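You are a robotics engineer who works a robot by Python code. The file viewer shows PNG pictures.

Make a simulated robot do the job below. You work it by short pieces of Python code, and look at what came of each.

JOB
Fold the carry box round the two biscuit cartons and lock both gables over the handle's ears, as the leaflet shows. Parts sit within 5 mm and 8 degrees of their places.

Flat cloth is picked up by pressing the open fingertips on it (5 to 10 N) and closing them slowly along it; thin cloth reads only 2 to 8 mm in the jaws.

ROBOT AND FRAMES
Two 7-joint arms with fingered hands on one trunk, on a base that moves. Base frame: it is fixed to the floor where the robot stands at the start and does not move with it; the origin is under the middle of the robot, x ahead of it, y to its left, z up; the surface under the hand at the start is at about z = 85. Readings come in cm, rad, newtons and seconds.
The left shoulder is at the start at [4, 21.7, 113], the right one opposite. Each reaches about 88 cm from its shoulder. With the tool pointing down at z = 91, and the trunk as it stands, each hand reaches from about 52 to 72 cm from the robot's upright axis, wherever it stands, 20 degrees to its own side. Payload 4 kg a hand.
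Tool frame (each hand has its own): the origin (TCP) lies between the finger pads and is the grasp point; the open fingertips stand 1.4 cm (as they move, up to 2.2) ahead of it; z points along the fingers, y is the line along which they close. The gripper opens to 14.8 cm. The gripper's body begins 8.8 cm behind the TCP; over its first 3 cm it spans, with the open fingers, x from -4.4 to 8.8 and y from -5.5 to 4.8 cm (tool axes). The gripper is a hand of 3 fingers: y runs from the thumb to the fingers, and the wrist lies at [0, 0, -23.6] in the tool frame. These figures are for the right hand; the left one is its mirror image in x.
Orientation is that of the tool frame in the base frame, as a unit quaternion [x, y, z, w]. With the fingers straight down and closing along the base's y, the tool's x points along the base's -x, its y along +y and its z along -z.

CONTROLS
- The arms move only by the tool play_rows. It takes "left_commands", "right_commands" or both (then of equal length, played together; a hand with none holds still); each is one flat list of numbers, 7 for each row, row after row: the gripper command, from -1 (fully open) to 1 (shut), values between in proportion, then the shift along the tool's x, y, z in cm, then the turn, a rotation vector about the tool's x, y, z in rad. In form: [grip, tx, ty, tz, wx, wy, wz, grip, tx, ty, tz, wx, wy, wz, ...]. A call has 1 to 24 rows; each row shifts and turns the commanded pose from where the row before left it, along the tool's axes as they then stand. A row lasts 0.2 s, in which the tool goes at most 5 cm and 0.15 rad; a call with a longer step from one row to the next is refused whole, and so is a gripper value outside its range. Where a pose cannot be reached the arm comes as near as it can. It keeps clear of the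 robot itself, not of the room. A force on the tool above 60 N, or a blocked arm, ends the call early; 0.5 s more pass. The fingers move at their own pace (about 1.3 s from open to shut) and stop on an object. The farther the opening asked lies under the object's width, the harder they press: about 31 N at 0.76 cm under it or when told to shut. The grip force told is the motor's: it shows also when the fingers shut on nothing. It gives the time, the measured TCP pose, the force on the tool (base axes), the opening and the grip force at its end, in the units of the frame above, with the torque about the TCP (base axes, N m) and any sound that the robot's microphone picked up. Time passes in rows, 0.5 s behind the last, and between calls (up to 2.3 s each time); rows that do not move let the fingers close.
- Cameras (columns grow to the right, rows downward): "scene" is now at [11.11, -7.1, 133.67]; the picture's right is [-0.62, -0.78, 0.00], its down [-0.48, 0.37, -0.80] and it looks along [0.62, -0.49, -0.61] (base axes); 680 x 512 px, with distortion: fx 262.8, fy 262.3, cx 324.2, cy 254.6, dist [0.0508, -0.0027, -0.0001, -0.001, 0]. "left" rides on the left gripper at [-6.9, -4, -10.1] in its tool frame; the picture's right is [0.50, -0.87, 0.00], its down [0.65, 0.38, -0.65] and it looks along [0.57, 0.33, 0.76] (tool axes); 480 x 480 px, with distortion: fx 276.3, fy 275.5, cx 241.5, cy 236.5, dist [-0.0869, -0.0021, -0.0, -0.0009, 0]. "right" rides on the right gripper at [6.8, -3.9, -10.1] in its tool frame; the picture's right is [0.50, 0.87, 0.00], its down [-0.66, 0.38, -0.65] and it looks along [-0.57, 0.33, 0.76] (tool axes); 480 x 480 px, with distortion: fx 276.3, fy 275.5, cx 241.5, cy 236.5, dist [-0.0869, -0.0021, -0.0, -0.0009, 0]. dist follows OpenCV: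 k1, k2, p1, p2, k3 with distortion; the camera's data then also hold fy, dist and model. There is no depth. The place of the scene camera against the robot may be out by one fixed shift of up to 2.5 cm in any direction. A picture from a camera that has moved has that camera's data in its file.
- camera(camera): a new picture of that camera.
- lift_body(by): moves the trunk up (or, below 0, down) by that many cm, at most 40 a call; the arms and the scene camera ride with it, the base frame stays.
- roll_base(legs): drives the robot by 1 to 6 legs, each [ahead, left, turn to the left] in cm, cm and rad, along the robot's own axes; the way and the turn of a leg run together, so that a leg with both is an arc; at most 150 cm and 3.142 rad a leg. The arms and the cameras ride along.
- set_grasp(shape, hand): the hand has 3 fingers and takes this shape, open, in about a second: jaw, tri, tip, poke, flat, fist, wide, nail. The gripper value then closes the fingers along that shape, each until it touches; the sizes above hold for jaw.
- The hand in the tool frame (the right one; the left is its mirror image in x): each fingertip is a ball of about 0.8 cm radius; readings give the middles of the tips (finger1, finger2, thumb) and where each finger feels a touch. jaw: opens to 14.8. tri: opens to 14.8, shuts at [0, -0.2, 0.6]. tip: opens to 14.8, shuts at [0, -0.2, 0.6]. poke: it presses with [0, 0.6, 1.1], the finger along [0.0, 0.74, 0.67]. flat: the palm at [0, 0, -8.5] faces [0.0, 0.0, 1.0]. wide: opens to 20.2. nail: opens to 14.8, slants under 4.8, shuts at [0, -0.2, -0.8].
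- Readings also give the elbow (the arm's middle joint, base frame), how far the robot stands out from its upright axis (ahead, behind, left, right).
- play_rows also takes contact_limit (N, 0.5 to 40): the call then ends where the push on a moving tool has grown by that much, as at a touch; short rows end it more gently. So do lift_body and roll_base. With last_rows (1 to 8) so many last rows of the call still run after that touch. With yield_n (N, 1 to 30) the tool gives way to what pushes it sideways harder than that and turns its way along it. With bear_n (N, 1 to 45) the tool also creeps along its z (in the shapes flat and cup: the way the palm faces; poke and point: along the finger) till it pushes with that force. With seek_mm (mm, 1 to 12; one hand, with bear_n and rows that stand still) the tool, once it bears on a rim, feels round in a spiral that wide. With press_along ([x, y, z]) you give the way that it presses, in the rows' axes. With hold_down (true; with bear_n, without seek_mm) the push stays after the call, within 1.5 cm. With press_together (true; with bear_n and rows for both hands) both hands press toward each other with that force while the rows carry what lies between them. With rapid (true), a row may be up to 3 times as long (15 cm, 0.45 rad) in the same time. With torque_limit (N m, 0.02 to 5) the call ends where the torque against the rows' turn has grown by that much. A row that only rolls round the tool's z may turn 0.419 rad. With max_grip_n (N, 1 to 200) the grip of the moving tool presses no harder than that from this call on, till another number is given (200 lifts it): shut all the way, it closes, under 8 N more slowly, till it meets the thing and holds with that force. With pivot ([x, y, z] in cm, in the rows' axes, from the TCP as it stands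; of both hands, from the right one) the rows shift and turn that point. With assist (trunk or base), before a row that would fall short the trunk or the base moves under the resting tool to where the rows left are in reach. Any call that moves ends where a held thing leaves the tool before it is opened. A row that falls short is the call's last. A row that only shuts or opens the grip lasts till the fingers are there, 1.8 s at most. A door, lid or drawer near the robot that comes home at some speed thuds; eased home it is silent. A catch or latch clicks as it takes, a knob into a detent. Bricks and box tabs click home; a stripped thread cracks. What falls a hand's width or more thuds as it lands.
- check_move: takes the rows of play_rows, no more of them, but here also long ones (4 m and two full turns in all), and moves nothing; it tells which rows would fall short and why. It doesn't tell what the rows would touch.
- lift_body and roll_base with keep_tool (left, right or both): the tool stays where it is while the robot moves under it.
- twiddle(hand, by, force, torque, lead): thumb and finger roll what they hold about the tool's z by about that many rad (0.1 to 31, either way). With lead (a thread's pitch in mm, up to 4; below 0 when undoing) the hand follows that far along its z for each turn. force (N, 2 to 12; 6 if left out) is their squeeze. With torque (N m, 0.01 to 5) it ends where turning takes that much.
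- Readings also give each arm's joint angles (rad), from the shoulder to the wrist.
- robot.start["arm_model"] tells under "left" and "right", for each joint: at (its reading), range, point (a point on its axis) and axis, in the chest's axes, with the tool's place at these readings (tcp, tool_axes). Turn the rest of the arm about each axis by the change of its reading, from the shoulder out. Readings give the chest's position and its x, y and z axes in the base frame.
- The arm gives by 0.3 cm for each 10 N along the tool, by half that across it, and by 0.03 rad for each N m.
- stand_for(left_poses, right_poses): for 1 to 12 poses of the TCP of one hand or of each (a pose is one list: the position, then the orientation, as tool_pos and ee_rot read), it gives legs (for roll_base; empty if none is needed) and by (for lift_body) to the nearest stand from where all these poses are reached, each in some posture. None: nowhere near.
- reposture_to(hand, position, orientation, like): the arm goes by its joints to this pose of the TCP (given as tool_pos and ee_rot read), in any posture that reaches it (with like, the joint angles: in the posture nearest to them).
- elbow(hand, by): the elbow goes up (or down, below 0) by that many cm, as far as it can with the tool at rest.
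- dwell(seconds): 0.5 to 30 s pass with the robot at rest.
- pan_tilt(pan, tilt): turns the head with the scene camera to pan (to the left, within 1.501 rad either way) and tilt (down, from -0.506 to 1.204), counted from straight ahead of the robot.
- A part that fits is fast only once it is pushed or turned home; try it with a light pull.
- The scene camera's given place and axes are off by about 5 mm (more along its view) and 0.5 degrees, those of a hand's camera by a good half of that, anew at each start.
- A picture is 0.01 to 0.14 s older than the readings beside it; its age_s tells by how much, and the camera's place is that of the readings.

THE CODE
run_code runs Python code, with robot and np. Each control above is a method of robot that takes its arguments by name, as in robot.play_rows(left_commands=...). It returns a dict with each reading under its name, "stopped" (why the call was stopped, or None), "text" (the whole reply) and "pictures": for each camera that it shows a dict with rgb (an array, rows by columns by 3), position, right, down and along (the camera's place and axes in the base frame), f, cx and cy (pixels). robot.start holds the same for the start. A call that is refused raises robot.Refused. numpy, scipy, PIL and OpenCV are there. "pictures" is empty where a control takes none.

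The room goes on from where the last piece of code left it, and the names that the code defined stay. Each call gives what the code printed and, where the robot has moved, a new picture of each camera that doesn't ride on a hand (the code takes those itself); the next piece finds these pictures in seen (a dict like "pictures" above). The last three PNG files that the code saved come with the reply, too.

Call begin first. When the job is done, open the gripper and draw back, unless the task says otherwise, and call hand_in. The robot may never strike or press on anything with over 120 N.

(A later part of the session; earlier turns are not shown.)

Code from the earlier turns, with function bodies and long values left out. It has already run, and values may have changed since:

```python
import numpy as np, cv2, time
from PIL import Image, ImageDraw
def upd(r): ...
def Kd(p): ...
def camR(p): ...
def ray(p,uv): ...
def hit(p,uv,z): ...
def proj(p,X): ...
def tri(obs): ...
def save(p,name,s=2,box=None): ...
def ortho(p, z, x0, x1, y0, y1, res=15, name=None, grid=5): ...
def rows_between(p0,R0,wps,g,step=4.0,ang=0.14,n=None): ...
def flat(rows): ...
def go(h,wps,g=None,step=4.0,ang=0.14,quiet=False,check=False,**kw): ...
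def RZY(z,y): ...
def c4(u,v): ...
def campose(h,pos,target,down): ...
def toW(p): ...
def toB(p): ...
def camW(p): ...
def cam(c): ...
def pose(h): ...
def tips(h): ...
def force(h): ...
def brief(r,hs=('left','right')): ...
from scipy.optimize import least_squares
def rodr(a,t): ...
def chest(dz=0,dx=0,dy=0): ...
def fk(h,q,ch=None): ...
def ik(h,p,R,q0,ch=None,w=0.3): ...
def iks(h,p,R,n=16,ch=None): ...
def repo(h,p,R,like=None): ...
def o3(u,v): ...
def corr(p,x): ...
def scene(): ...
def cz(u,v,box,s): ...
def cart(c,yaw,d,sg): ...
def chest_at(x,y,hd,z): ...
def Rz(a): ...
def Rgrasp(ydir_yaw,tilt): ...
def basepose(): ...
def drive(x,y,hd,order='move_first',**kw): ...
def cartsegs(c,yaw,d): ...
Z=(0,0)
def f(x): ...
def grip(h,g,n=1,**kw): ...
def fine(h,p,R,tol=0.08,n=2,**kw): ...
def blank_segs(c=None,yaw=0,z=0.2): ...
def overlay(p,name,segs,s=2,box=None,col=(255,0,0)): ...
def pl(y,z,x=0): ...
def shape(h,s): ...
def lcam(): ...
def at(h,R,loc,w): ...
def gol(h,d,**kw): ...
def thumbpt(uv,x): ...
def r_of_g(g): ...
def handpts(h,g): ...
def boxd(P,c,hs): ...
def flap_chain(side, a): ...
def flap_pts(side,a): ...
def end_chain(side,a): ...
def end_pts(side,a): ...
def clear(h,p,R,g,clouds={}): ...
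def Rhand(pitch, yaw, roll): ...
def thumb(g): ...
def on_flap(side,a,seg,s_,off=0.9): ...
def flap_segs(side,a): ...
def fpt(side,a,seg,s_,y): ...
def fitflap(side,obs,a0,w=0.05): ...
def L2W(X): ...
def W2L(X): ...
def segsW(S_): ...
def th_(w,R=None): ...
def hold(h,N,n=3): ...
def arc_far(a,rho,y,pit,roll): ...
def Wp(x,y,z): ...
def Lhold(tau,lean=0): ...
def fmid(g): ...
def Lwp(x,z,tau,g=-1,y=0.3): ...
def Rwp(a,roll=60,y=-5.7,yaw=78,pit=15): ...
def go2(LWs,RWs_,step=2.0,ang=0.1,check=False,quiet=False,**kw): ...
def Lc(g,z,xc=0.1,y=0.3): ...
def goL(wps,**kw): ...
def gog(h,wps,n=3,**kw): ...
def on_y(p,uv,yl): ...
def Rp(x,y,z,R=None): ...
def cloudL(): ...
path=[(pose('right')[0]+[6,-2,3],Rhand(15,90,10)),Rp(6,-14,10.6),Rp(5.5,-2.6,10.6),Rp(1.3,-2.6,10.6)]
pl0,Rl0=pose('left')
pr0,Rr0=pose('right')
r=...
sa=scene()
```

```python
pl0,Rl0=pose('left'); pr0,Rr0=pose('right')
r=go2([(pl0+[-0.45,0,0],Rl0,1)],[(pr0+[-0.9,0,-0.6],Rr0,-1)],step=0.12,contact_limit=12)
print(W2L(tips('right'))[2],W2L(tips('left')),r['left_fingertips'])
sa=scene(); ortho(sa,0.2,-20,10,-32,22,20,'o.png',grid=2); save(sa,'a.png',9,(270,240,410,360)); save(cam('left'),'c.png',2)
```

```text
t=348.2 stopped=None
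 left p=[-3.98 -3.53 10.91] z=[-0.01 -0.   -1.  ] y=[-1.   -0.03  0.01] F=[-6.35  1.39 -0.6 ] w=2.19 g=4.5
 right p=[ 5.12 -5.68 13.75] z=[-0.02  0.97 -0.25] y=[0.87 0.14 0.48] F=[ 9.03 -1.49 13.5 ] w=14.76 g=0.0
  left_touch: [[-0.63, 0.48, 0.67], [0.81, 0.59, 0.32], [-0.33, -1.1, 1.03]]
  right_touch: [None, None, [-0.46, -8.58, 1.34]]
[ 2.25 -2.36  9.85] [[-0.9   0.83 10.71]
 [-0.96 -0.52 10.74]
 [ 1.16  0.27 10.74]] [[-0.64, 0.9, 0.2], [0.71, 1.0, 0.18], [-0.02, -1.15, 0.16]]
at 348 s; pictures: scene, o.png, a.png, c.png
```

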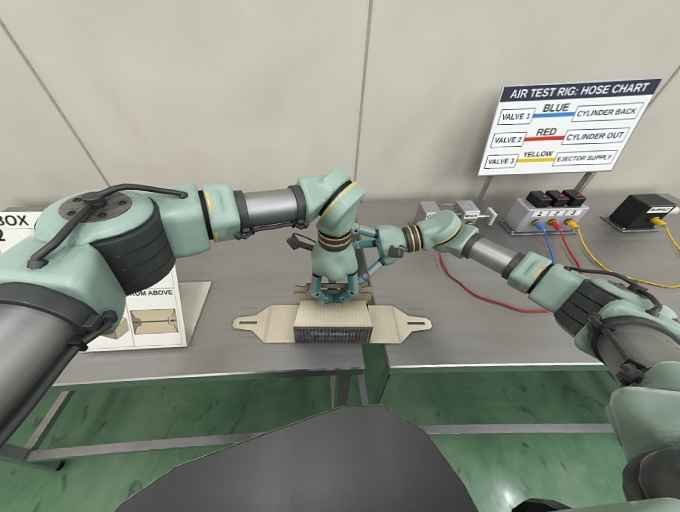

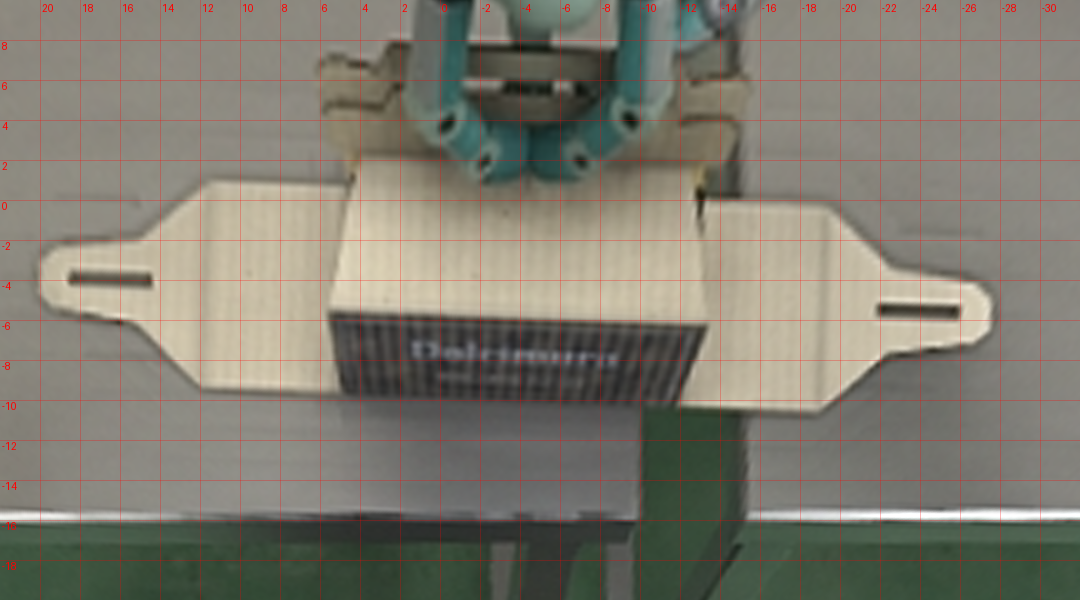

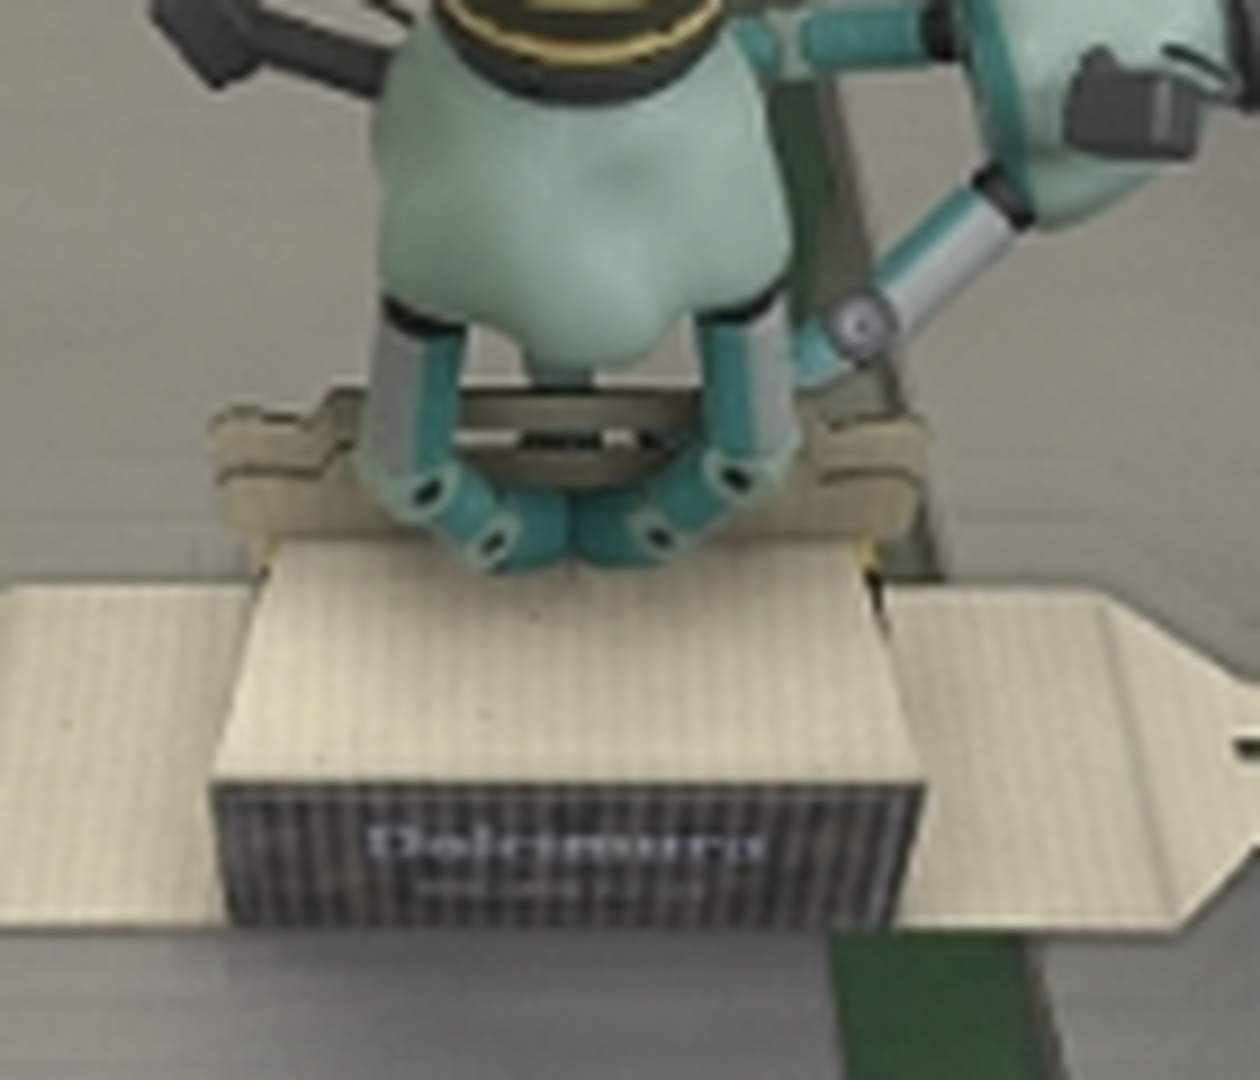

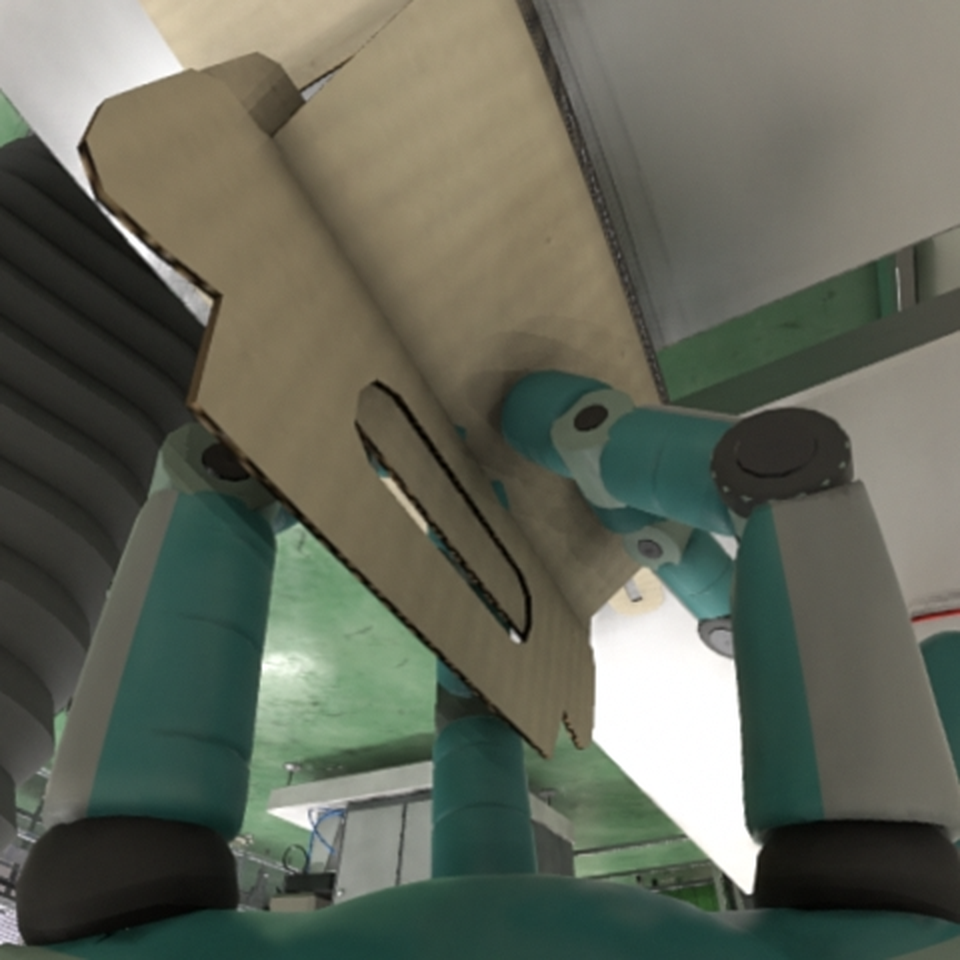

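```python
BC=np.array([-4.75,-3.7]); BY=-0.04
pl0,Rl0=pose('left'); pr0,Rr0=pose('right')
r=go2([(pl0+[-0.5,0,0],Rl0,1)],[(pr0+[-0.45,0,-0.9],Rr0,-1)],step=0.12,contact_limit=10)
print(W2L(tips('right'))[2],W2L(tips('left')),r['left_fingertips'])
sa=scene(); ortho(sa,0.2,-20,10,-32,22,20,'o.png',grid=2); save(sa,'a.png',9,(270,240,410,360)); save(cam('left'),'c.png',2)
```

```text
t=350.7 stopped=stopped in row 9 (right hand): the force on the tool changed by as much as was asked; the commanded pose now lies on the row's line, as far along as the tool got
 left p=[-4.53 -3.45 11.02] z=[-0.01 -0.01 -1.  ] y=[-1.   -0.02  0.01] F=[-5.47 -2.94  3.  ] w=1.73 g=4.6
 right p=[ 5.19 -5.38 13.97] z=[-0.02  0.97 -0.24] y=[0.87 0.13 0.47] F=[8.73 3.98 7.7 ] w=14.75 g=0.0
  left_touch: [[-0.84, 0.41, 0.59], [1.18, 0.68, 0.28], [-0.31, -1.11, 1.08]]
  right_touch: [None, None, [-0.46, -9.47, 0.88]]
  stopped in row 9 (right hand): the force on the tool changed by as much as was asked; the commanded pose now lies on the row's line, as far along as the tool got
[ 2.38 -2.48  9.88] [[-0.76  1.16 10.68]
 [-0.83 -0.79 10.7 ]
 [ 1.34  0.32 10.57]] [[-0.96, 0.91, 0.34], [0.98, 1.11, 0.34], [0.01, -1.13, 0.44]]
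at 351 s; pictures: scene, o.png, a.png, c.png
```

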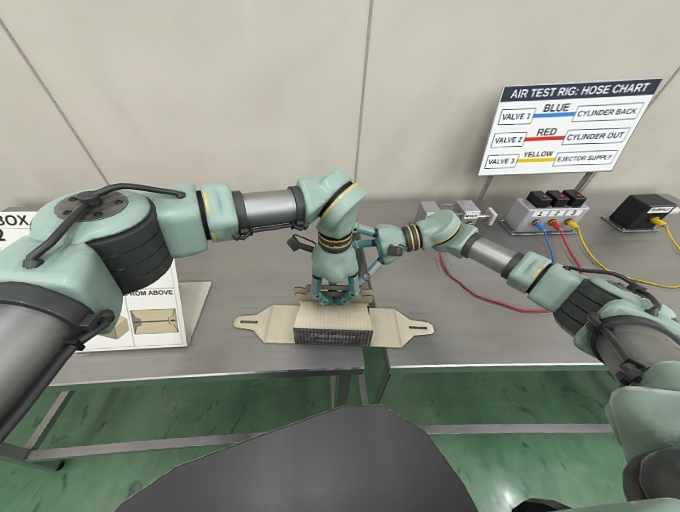

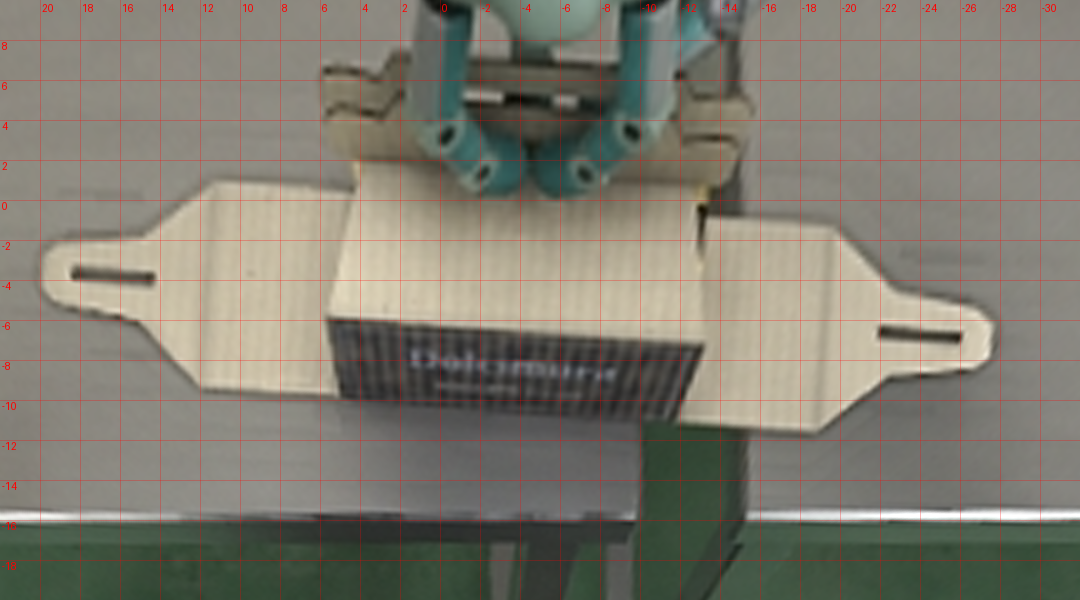

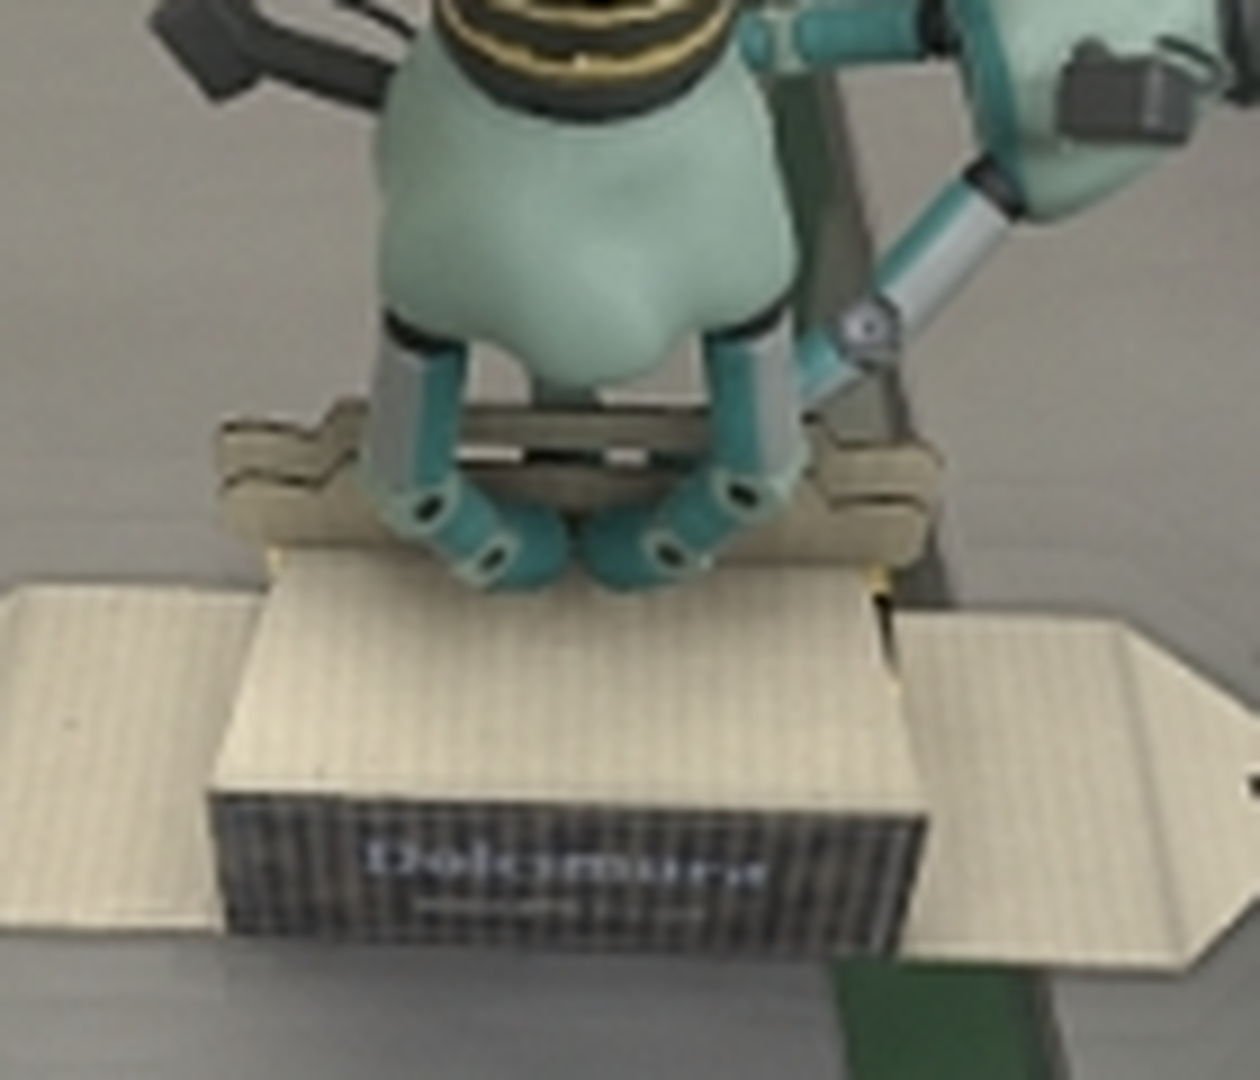

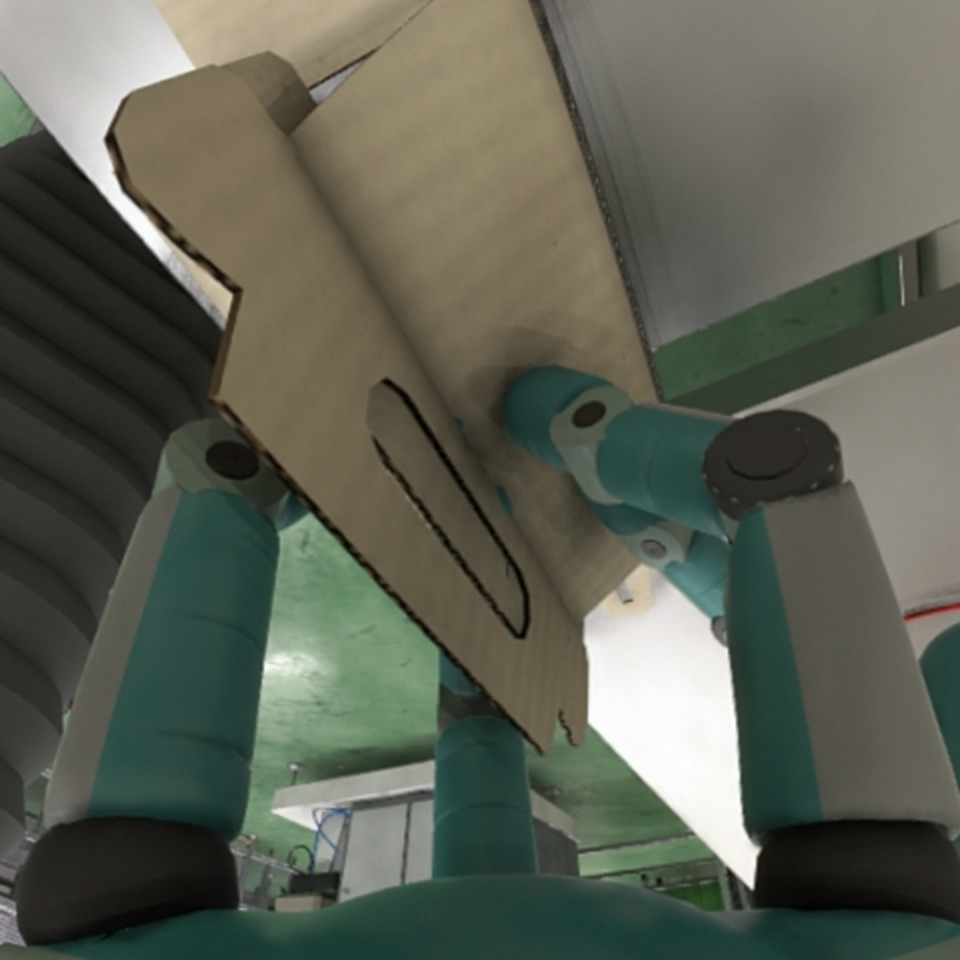

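```python
BC=np.array([-5.2,-3.75]); BY=-0.075
def lcam():
    p=cam('left'); p['position']=p['position']+0.62*p['along']; return p
pl_=lcam()
for nm,uv,yl in(('far hcr L',(293,135),7.2),('near hcr L',(315,103),7.2),('far top L',(218,398),5.4),('far notch L',(238,290),6.0),('far top R',(545,752),-5.4),('far hcr R',(586,617),-7.2),('far roofcr R',(663,402),-8.42),('far hole L',(372,400),3.5)):
    print(nm,on_y(pl_,cz(*uv,Z,2),yl))
B9=(270,240)
for nm,uv,yl in(('near roofcr L',(208,789),8.42),('near roofcr R',(928,815),-8.42),('near hcr L',(281,549),7.2),('near hcr R',(868,567),-7.2),('near notch L',(325,487),6.0),('far notch L',(320,437),6.0),('far top L',(345,398),5.4),('near base L',(228,935),8.42)):
    print(nm,on_y(sa,cz(*uv,B9,9),yl))
print(W2L(tips('right'))[2],W2L(tips('left')))
```

```text
far hcr L [ 6.68  7.2  29.25]
near hcr L [ 2.67  7.2  17.02]
far top L [-0.22  5.4  15.75]
far notch L [-0.08  6.   14.31]
far top R [-0.43 -5.4  15.49]
far hcr R [ 0.61 -7.2  10.94]
far roofcr R [ 5.28 -8.42  0.37]
far hole L [ 0.12  3.5  13.42]
near roofcr L [-4.98  8.42  6.43]
near roofcr R [-4.96 -8.42  6.39]
near hcr L [0.7  7.2  8.12]
near hcr R [ 0.36 -7.2   8.66]
near notch L [ 0.68  6.   10.68]
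far notch L [ 0.42  6.   12.89]
far top L [ 0.7   5.4  13.98]
near base L [-5.01  8.42 -0.44]
[ 2.91 -2.31  9.88] [[-0.35  1.21 10.68]
 [-0.36 -0.74 10.7 ]
 [ 1.77  0.45 10.57]]
at 351 s; pictures: none, as the robot has not moved
```

```python
def fitflap(side,obs,a0,w=0.02):
    a0=np.array(a0,float)
    def f(a): return np.r_[np.concatenate([(proj(p,L2W(fpt(side,a,*k)))[0]-uv)*(0.3 if p['f']>270 else 1) for p,k,uv in obs]),w*(a-a0)]
    s=least_squares(f,a0); print('angles',s.x,'res',np.abs(s.fun).max(),'chain',(flap_chain(side,s.x)-[BC[0],0]).ravel()); return s.x
c9=lambda u,v:cz(u,v,B9,9); c2=lambda u,v:cz(u,v,Z,2)
an=fitflap(-1,[(sa,(0,6.88,8.42),c9(208,789)),(sa,(0,6.88,-8.42),c9(928,815)),(sa,(1,5.95,7.2),c9(281,549)),(sa,(1,5.95,-7.2),c9(868,567)),(sa,(2,3.1,6.0),c9(325,487)),(pl_,(1,5.95,7.2),c2(315,103))],[92,160,80])
af=fitflap(1,[(pl_,(1,5.95,7.2),c2(293,135)),(pl_,(2,4.47,5.4),c2(218,398)),(pl_,(2,3.1,6.0),c2(238,290)),(pl_,(2,4.47,-5.4),c2(545,752)),(pl_,(1,5.95,-7.2),c2(586,617)),(pl_,(0,6.88,-8.42),c2(640,330)),(sa,(2,3.1,6.0),c9(320,437)),(sa,(2,4.47,5.4),c9(345,398))],[92,135,100])
overlay(pl_,'a.png',segsW(flap_segs(1,af)+flap_segs(-1,an)),2)
```

```text
angles [ 88.35 163.16  80.84] res 0.9604451399513749 chain [-5.17  0.12 -5.37  7.    0.33  8.72 -0.38 13.13]
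angles [ 93.79 136.55 100.9 ] res 27.29241659553552 chain [ 5.17  0.12  4.72  6.98  0.4  11.08 -0.45 15.47]
at 351 s; pictures: a.png
```

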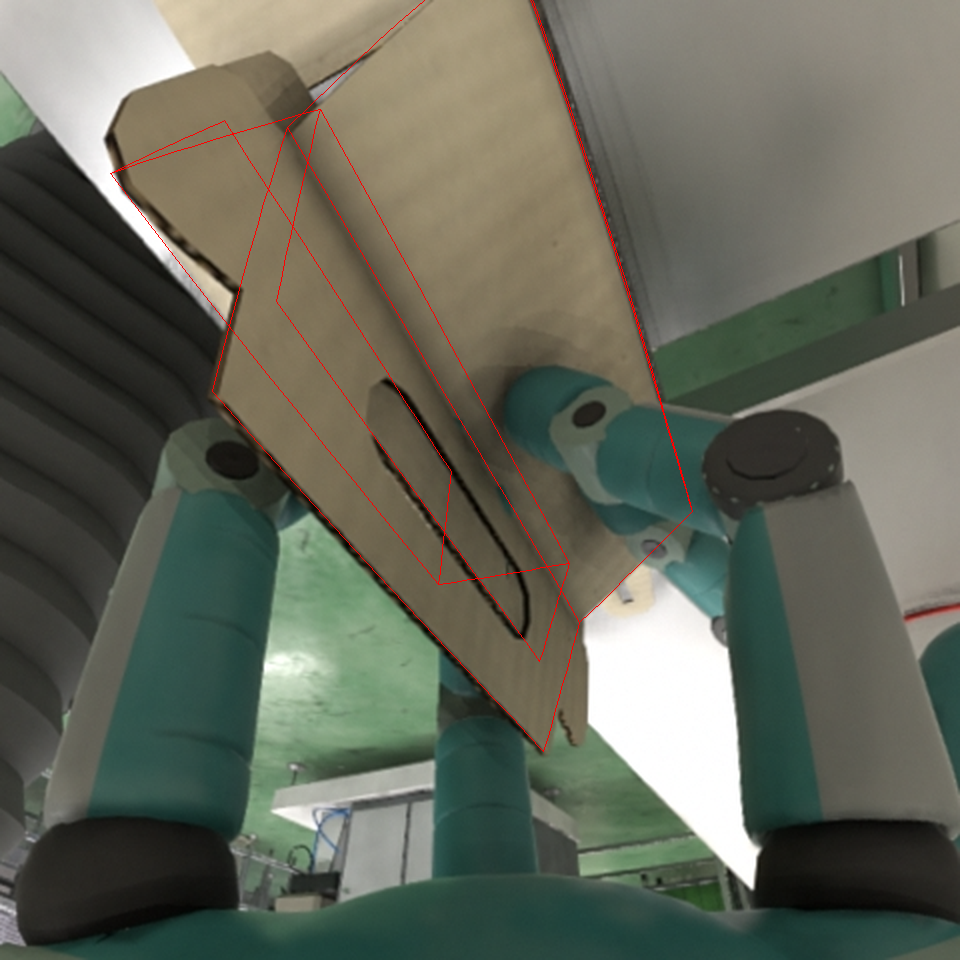

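```python
pl0,Rl0=pose('left'); pr0,Rr0=pose('right')
r=go2([(pl0+[-0.5,0,0.5],Rl0,1),(pl0+[-0.6,0,2.0],Rl0,1)],[(pr0+[0.05,0,0.1],Rr0,-1),(pr0+[-0.1,0,0],Rr0,-1)],step=0.2)
print(W2L(tips('right'))[2],W2L(tips('left')),r['left_fingertips'])
sa=scene(); ortho(sa,0.2,-20,10,-32,22,20,'o.png',grid=2); save(sa,'a.png',9,(270,240,410,360)); pl_=lcam(); save(pl_,'c.png',2)
```

```text
t=353.7 stopped=None
 left p=[-5.07 -3.32 12.87] z=[-0.01 -0.   -1.  ] y=[-1.   -0.03  0.01] F=[-2.84  0.68 -5.5 ] w=0.87 g=20.9
 right p=[ 5.05 -5.62 13.76] z=[-0.02  0.97 -0.25] y=[0.87 0.14 0.48] F=[ 2.61 -0.9   4.1 ] w=14.69 g=0.1
  left_touch: [[-0.42, 0.28, 0.83], None, [-0.13, -0.38, 0.42]]
  right_touch: [None, None, [-0.51, -9.01, 1.08]]
[ 3.23 -2.37  9.65] [[-0.49  0.87 12.46]
 [-0.33 -0.01 12.56]
 [ 0.88  0.54 12.41]] [[-0.49, 0.54, 0.41], [0.4, 0.47, 0.32], [-0.03, -0.79, 0.45]]
at 354 s; pictures: scene, o.png, a.png, c.png
```

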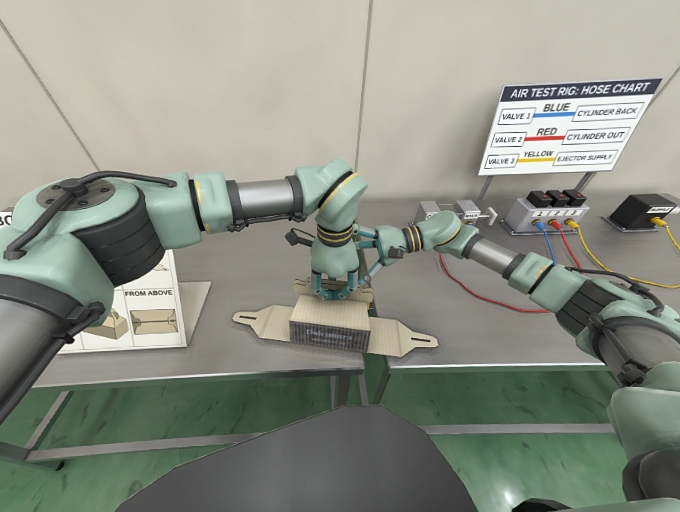

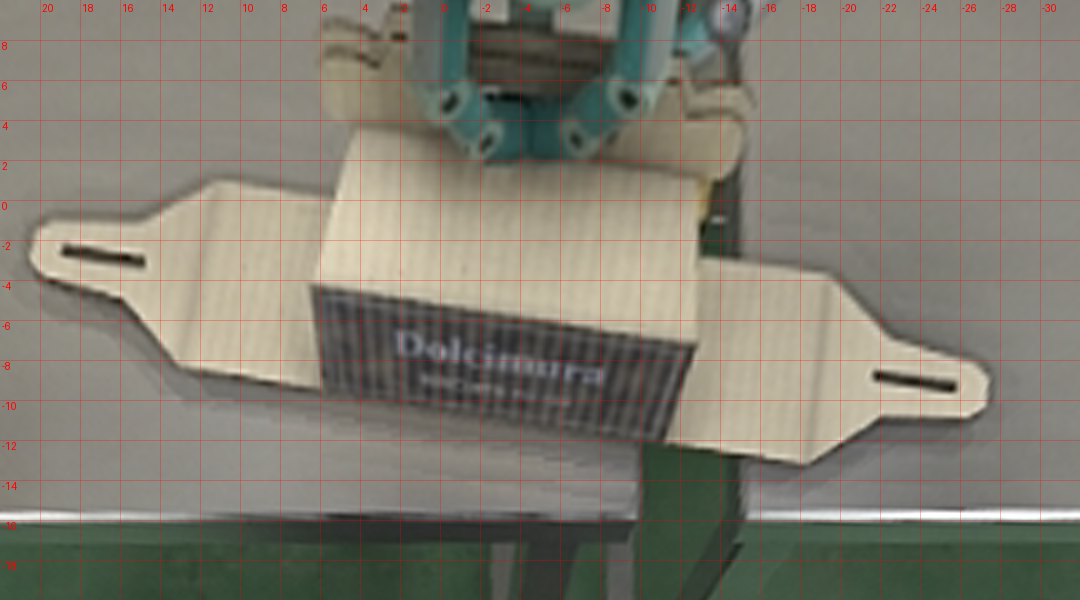

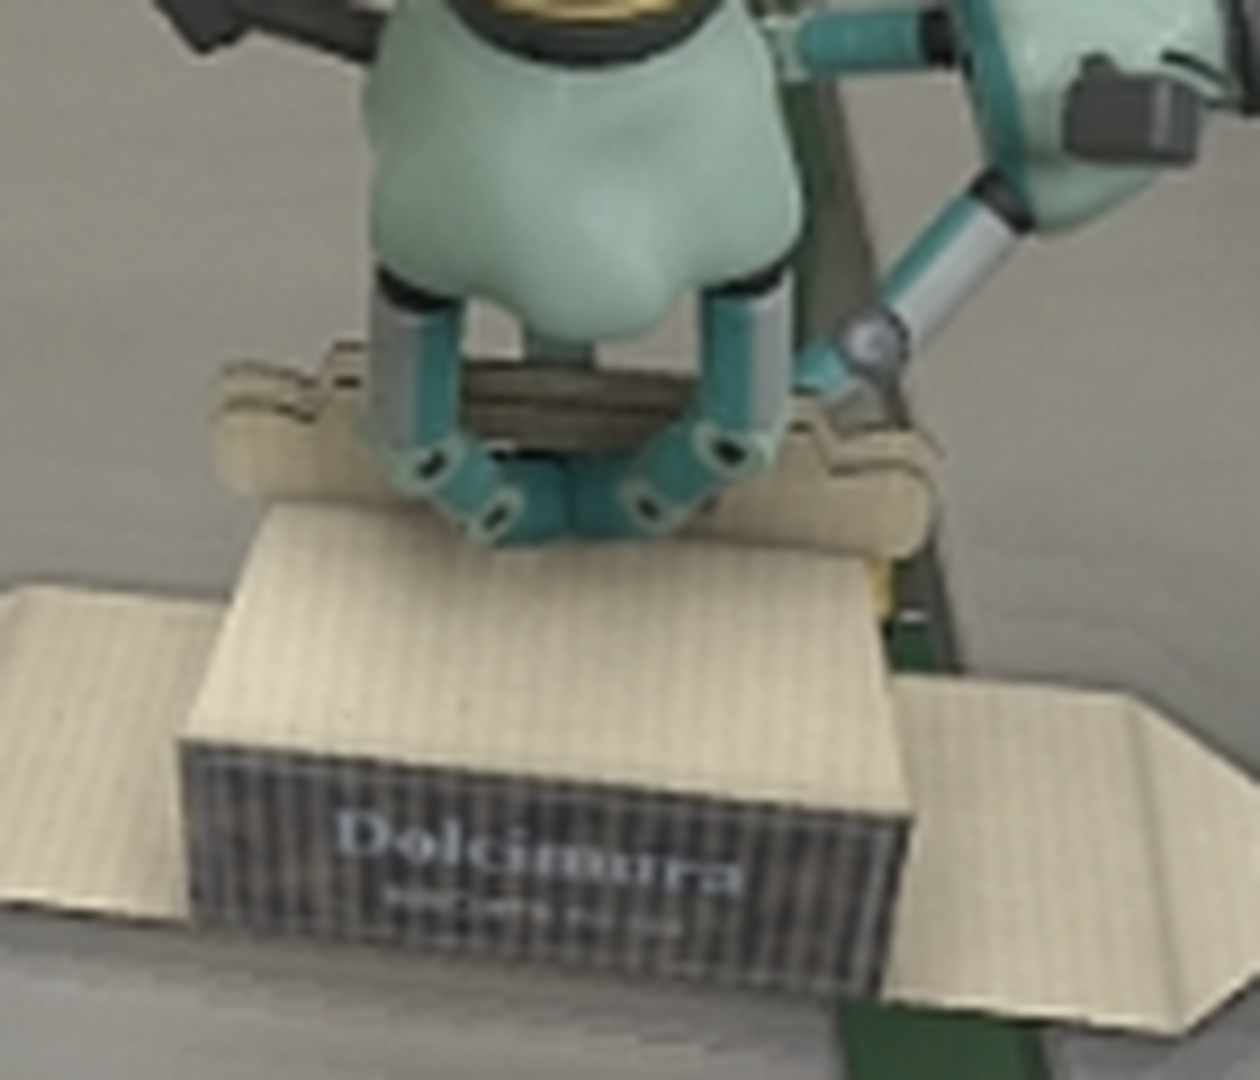

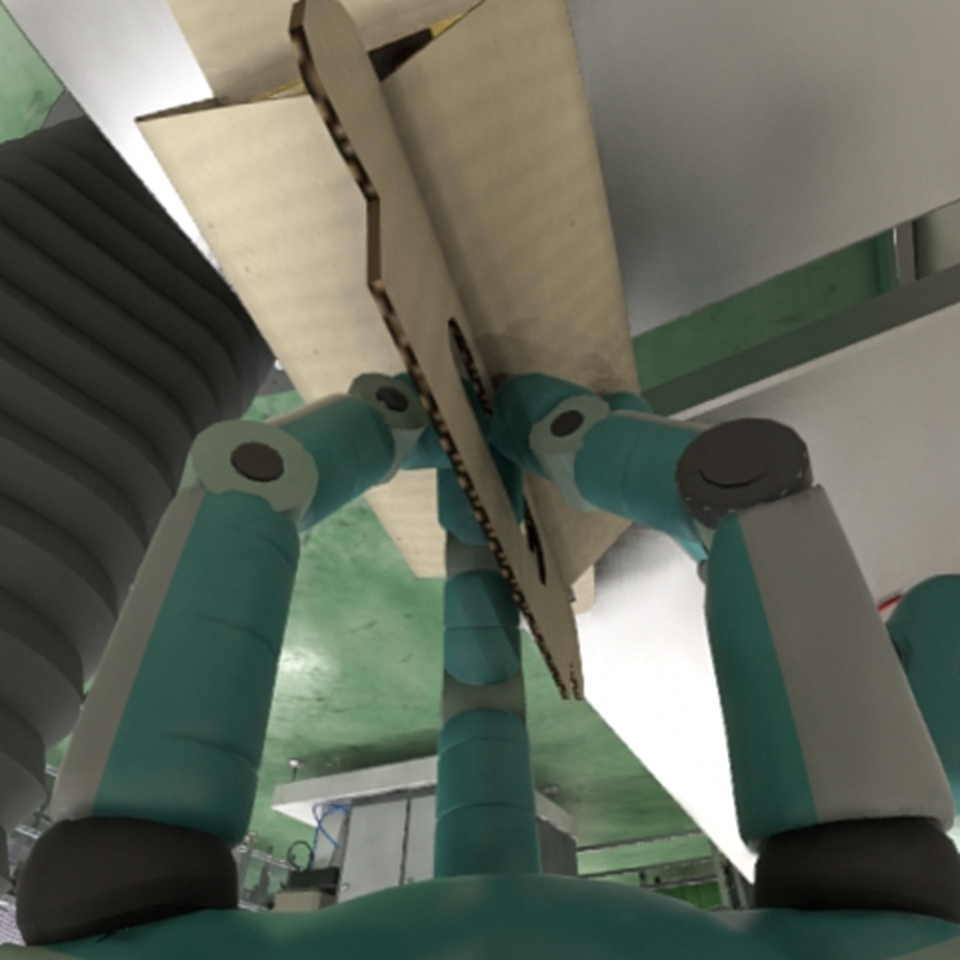

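```python
r=gol('right',[1.0,0,0.8],step=0.3,quiet=True); brief(r)
r=gol('right',[2.0,-1,1.0],step=1,quiet=True)
r=gol('left',[0,0,-0.7],step=0.15); print(tips('left'),r['left_fingertips'])
gol('right',[2,-10,0],quiet=True)
go('right',[([-5.5,-23,12],Rhand(15,85,-30))],ang=0.12)
sa=scene(); ortho(sa,0.2,-20,10,-32,22,20,'o.png',grid=2); pr=cam('right'); save(pr,'b.png',4,(100,0,380,280)); pl_=lcam(); save(pl_,'c.png',2)
```

```text
t=355.3 stopped=None
 left p=[-4.93 -3.47 12.97] z=[-0. -0. -1.] y=[-1.   -0.03  0.  ] F=[ 0.38 -0.6  -1.8 ] w=0.82 g=31.0
 right p=[ 5.87 -5.57 14.44] z=[-0.02  0.97 -0.25] y=[0.86 0.14 0.48] F=[ 0.17 -0.14  0.  ] w=14.76 g=0.1
  left_touch: [None, None, [-0.12, -0.23, 0.4]]
t=357.7 stopped=None
 left p=[-5.06 -3.36 12.23] z=[-0.01 -0.   -1.  ] y=[-1.   -0.03  0.01] F=[ 0.54  0.03 -2.2 ] w=0.82 g=31.6
  left_touch: [None, None, [-0.07, -0.29, 0.45]]
[[-5.61 -2.78 11.96]
 [-5.54 -3.77 11.98]
 [-4.34 -3.27 11.94]] [[-0.6, 0.53, 0.27], [0.39, 0.49, 0.26], [-0.08, -0.72, 0.28]]
t=362.4 stopped=None
 right p=[ -5.32 -23.27  12.06] z=[ 0.08  0.96 -0.27] y=[-0.48  0.27  0.84] F=[-0.74  0.65 -0.5 ] w=14.71 g=0.1
  left_touch: [None, None, [0.03, -0.28, 0.42]]
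at 362 s; pictures: scene, o.png, b.png, c.png
```

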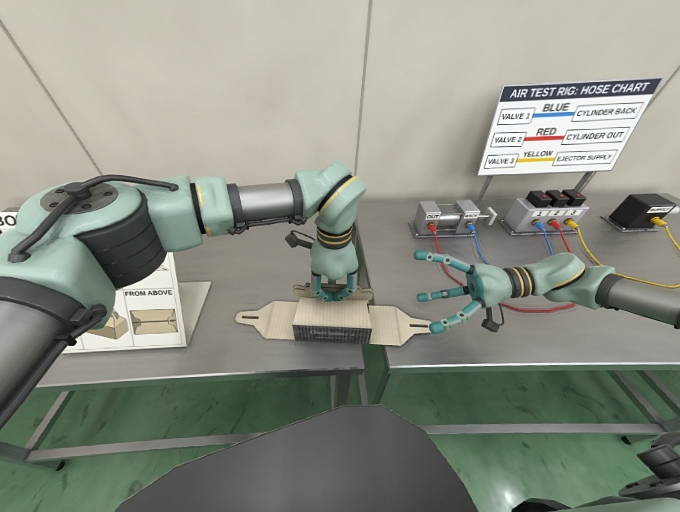

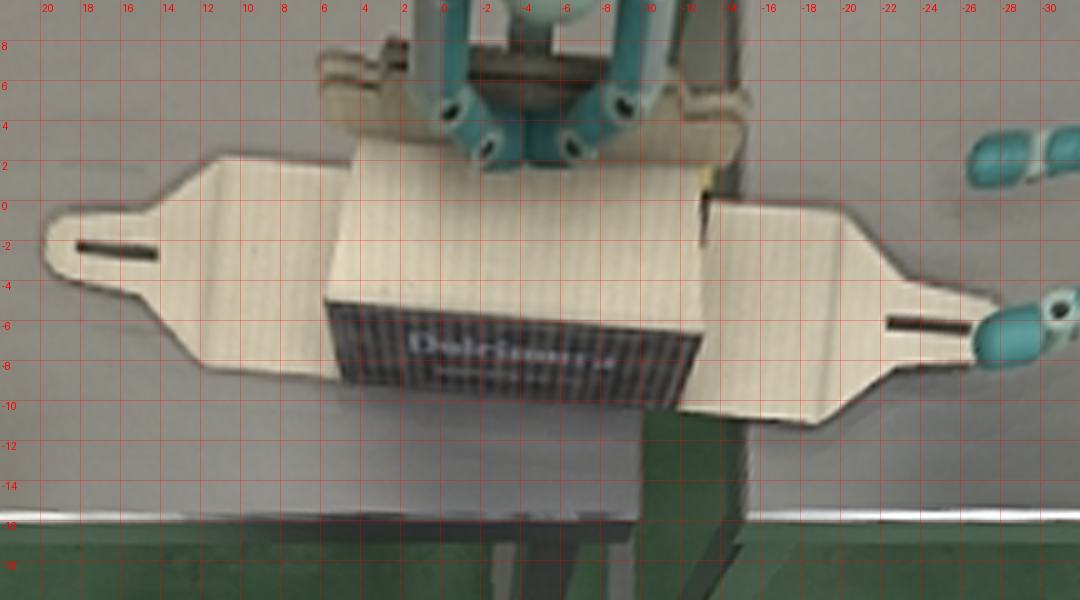

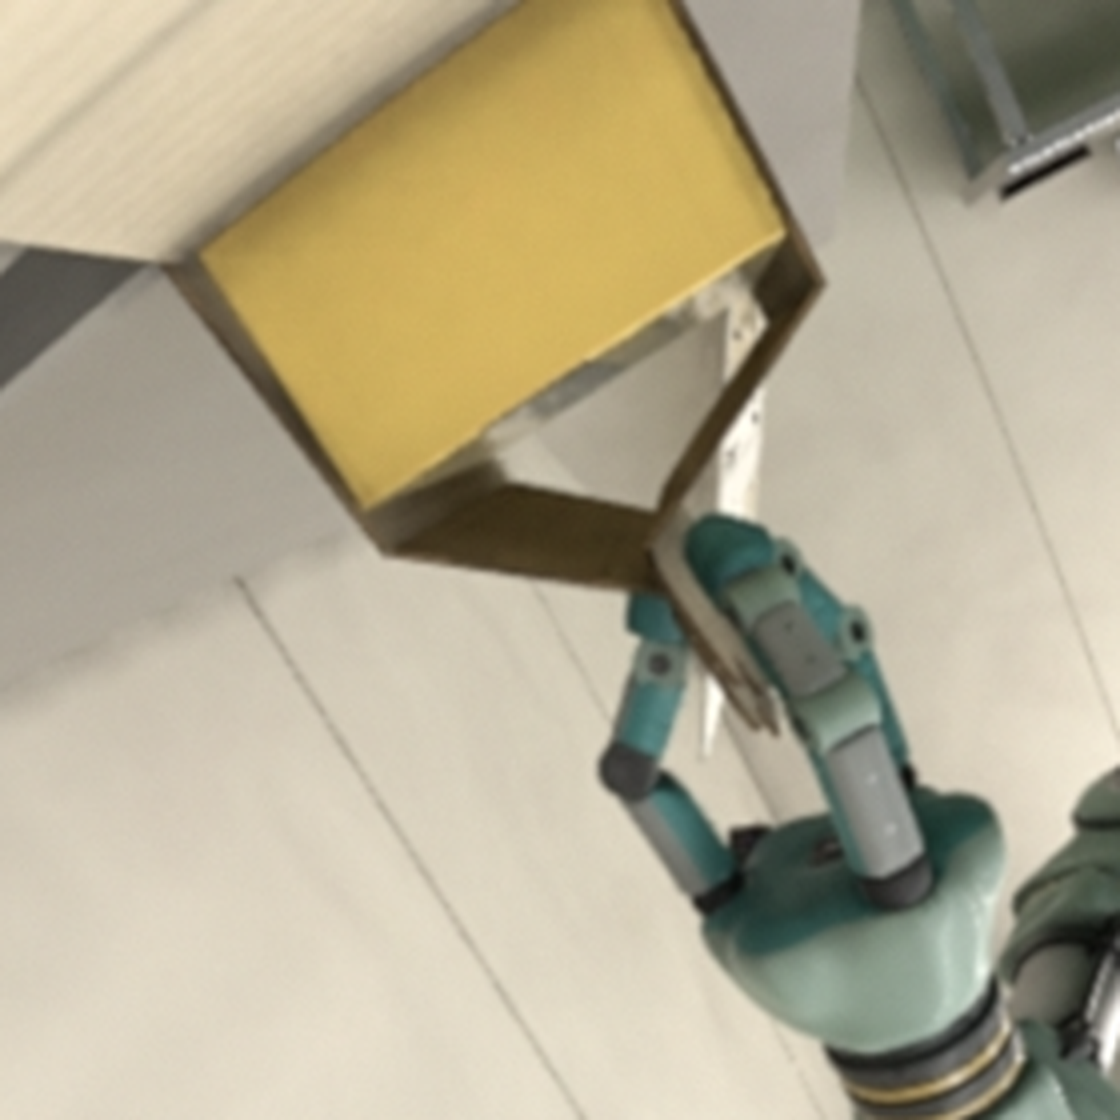

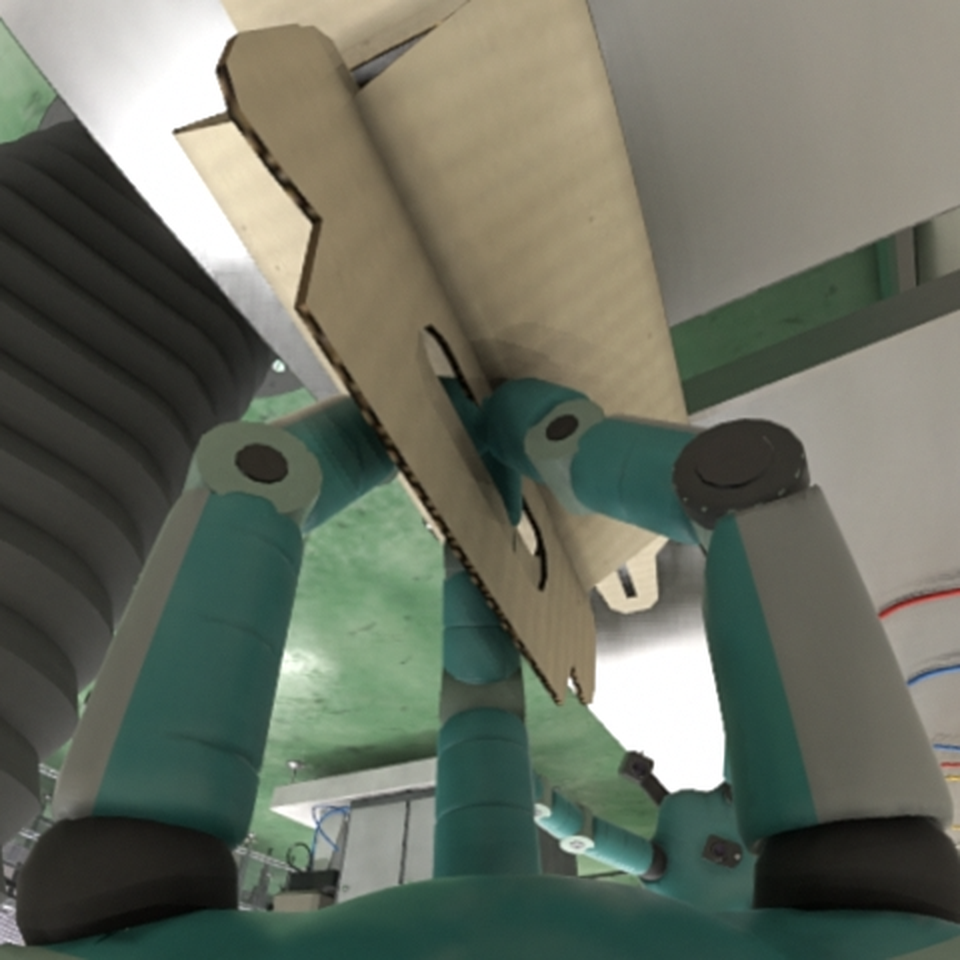

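```python
ims=[]
for dz in(-0.8,-0.8,-0.8):
    r=gol('left',[0,0,dz],step=0.2,quiet=True); r=upd(robot.dwell(seconds=0.6)); print(pose('left')[0],r['left_mean force'],r['left_grip_width'],r['left_grip_force'],r.get('left_touch'))
    ims.append(cv2.resize(cam('right')['rgb'][0:240,110:350],(600,600),interpolation=cv2.INTER_CUBIC))
Image.fromarray(np.hstack(ims)).save('b.png')
sa=scene(); ortho(sa,0.2,-20,10,-32,22,20,'o.png',grid=2); pl_=lcam(); save(pl_,'c.png',2)
```

```text
[-4.97 -3.47 11.8 ] [-0.21, 2.13, 5.95] 0.83 30.5 [None, [2.58, 0.86, -1.99], [-0.07, -0.29, 0.38]]
[-4.97 -3.41 11.19] [-0.45, 0.39, 6.76] 0.86 31.3 [None, [2.49, 0.96, -1.86], [-0.22, -0.31, 0.58]]
[-4.95 -3.44 10.21] [-0.08, 0.44, 6.67] 0.85 31.1 [None, None, [-0.25, -0.36, 0.64]]
at 368 s; pictures: scene, b.png, o.png, c.png
```

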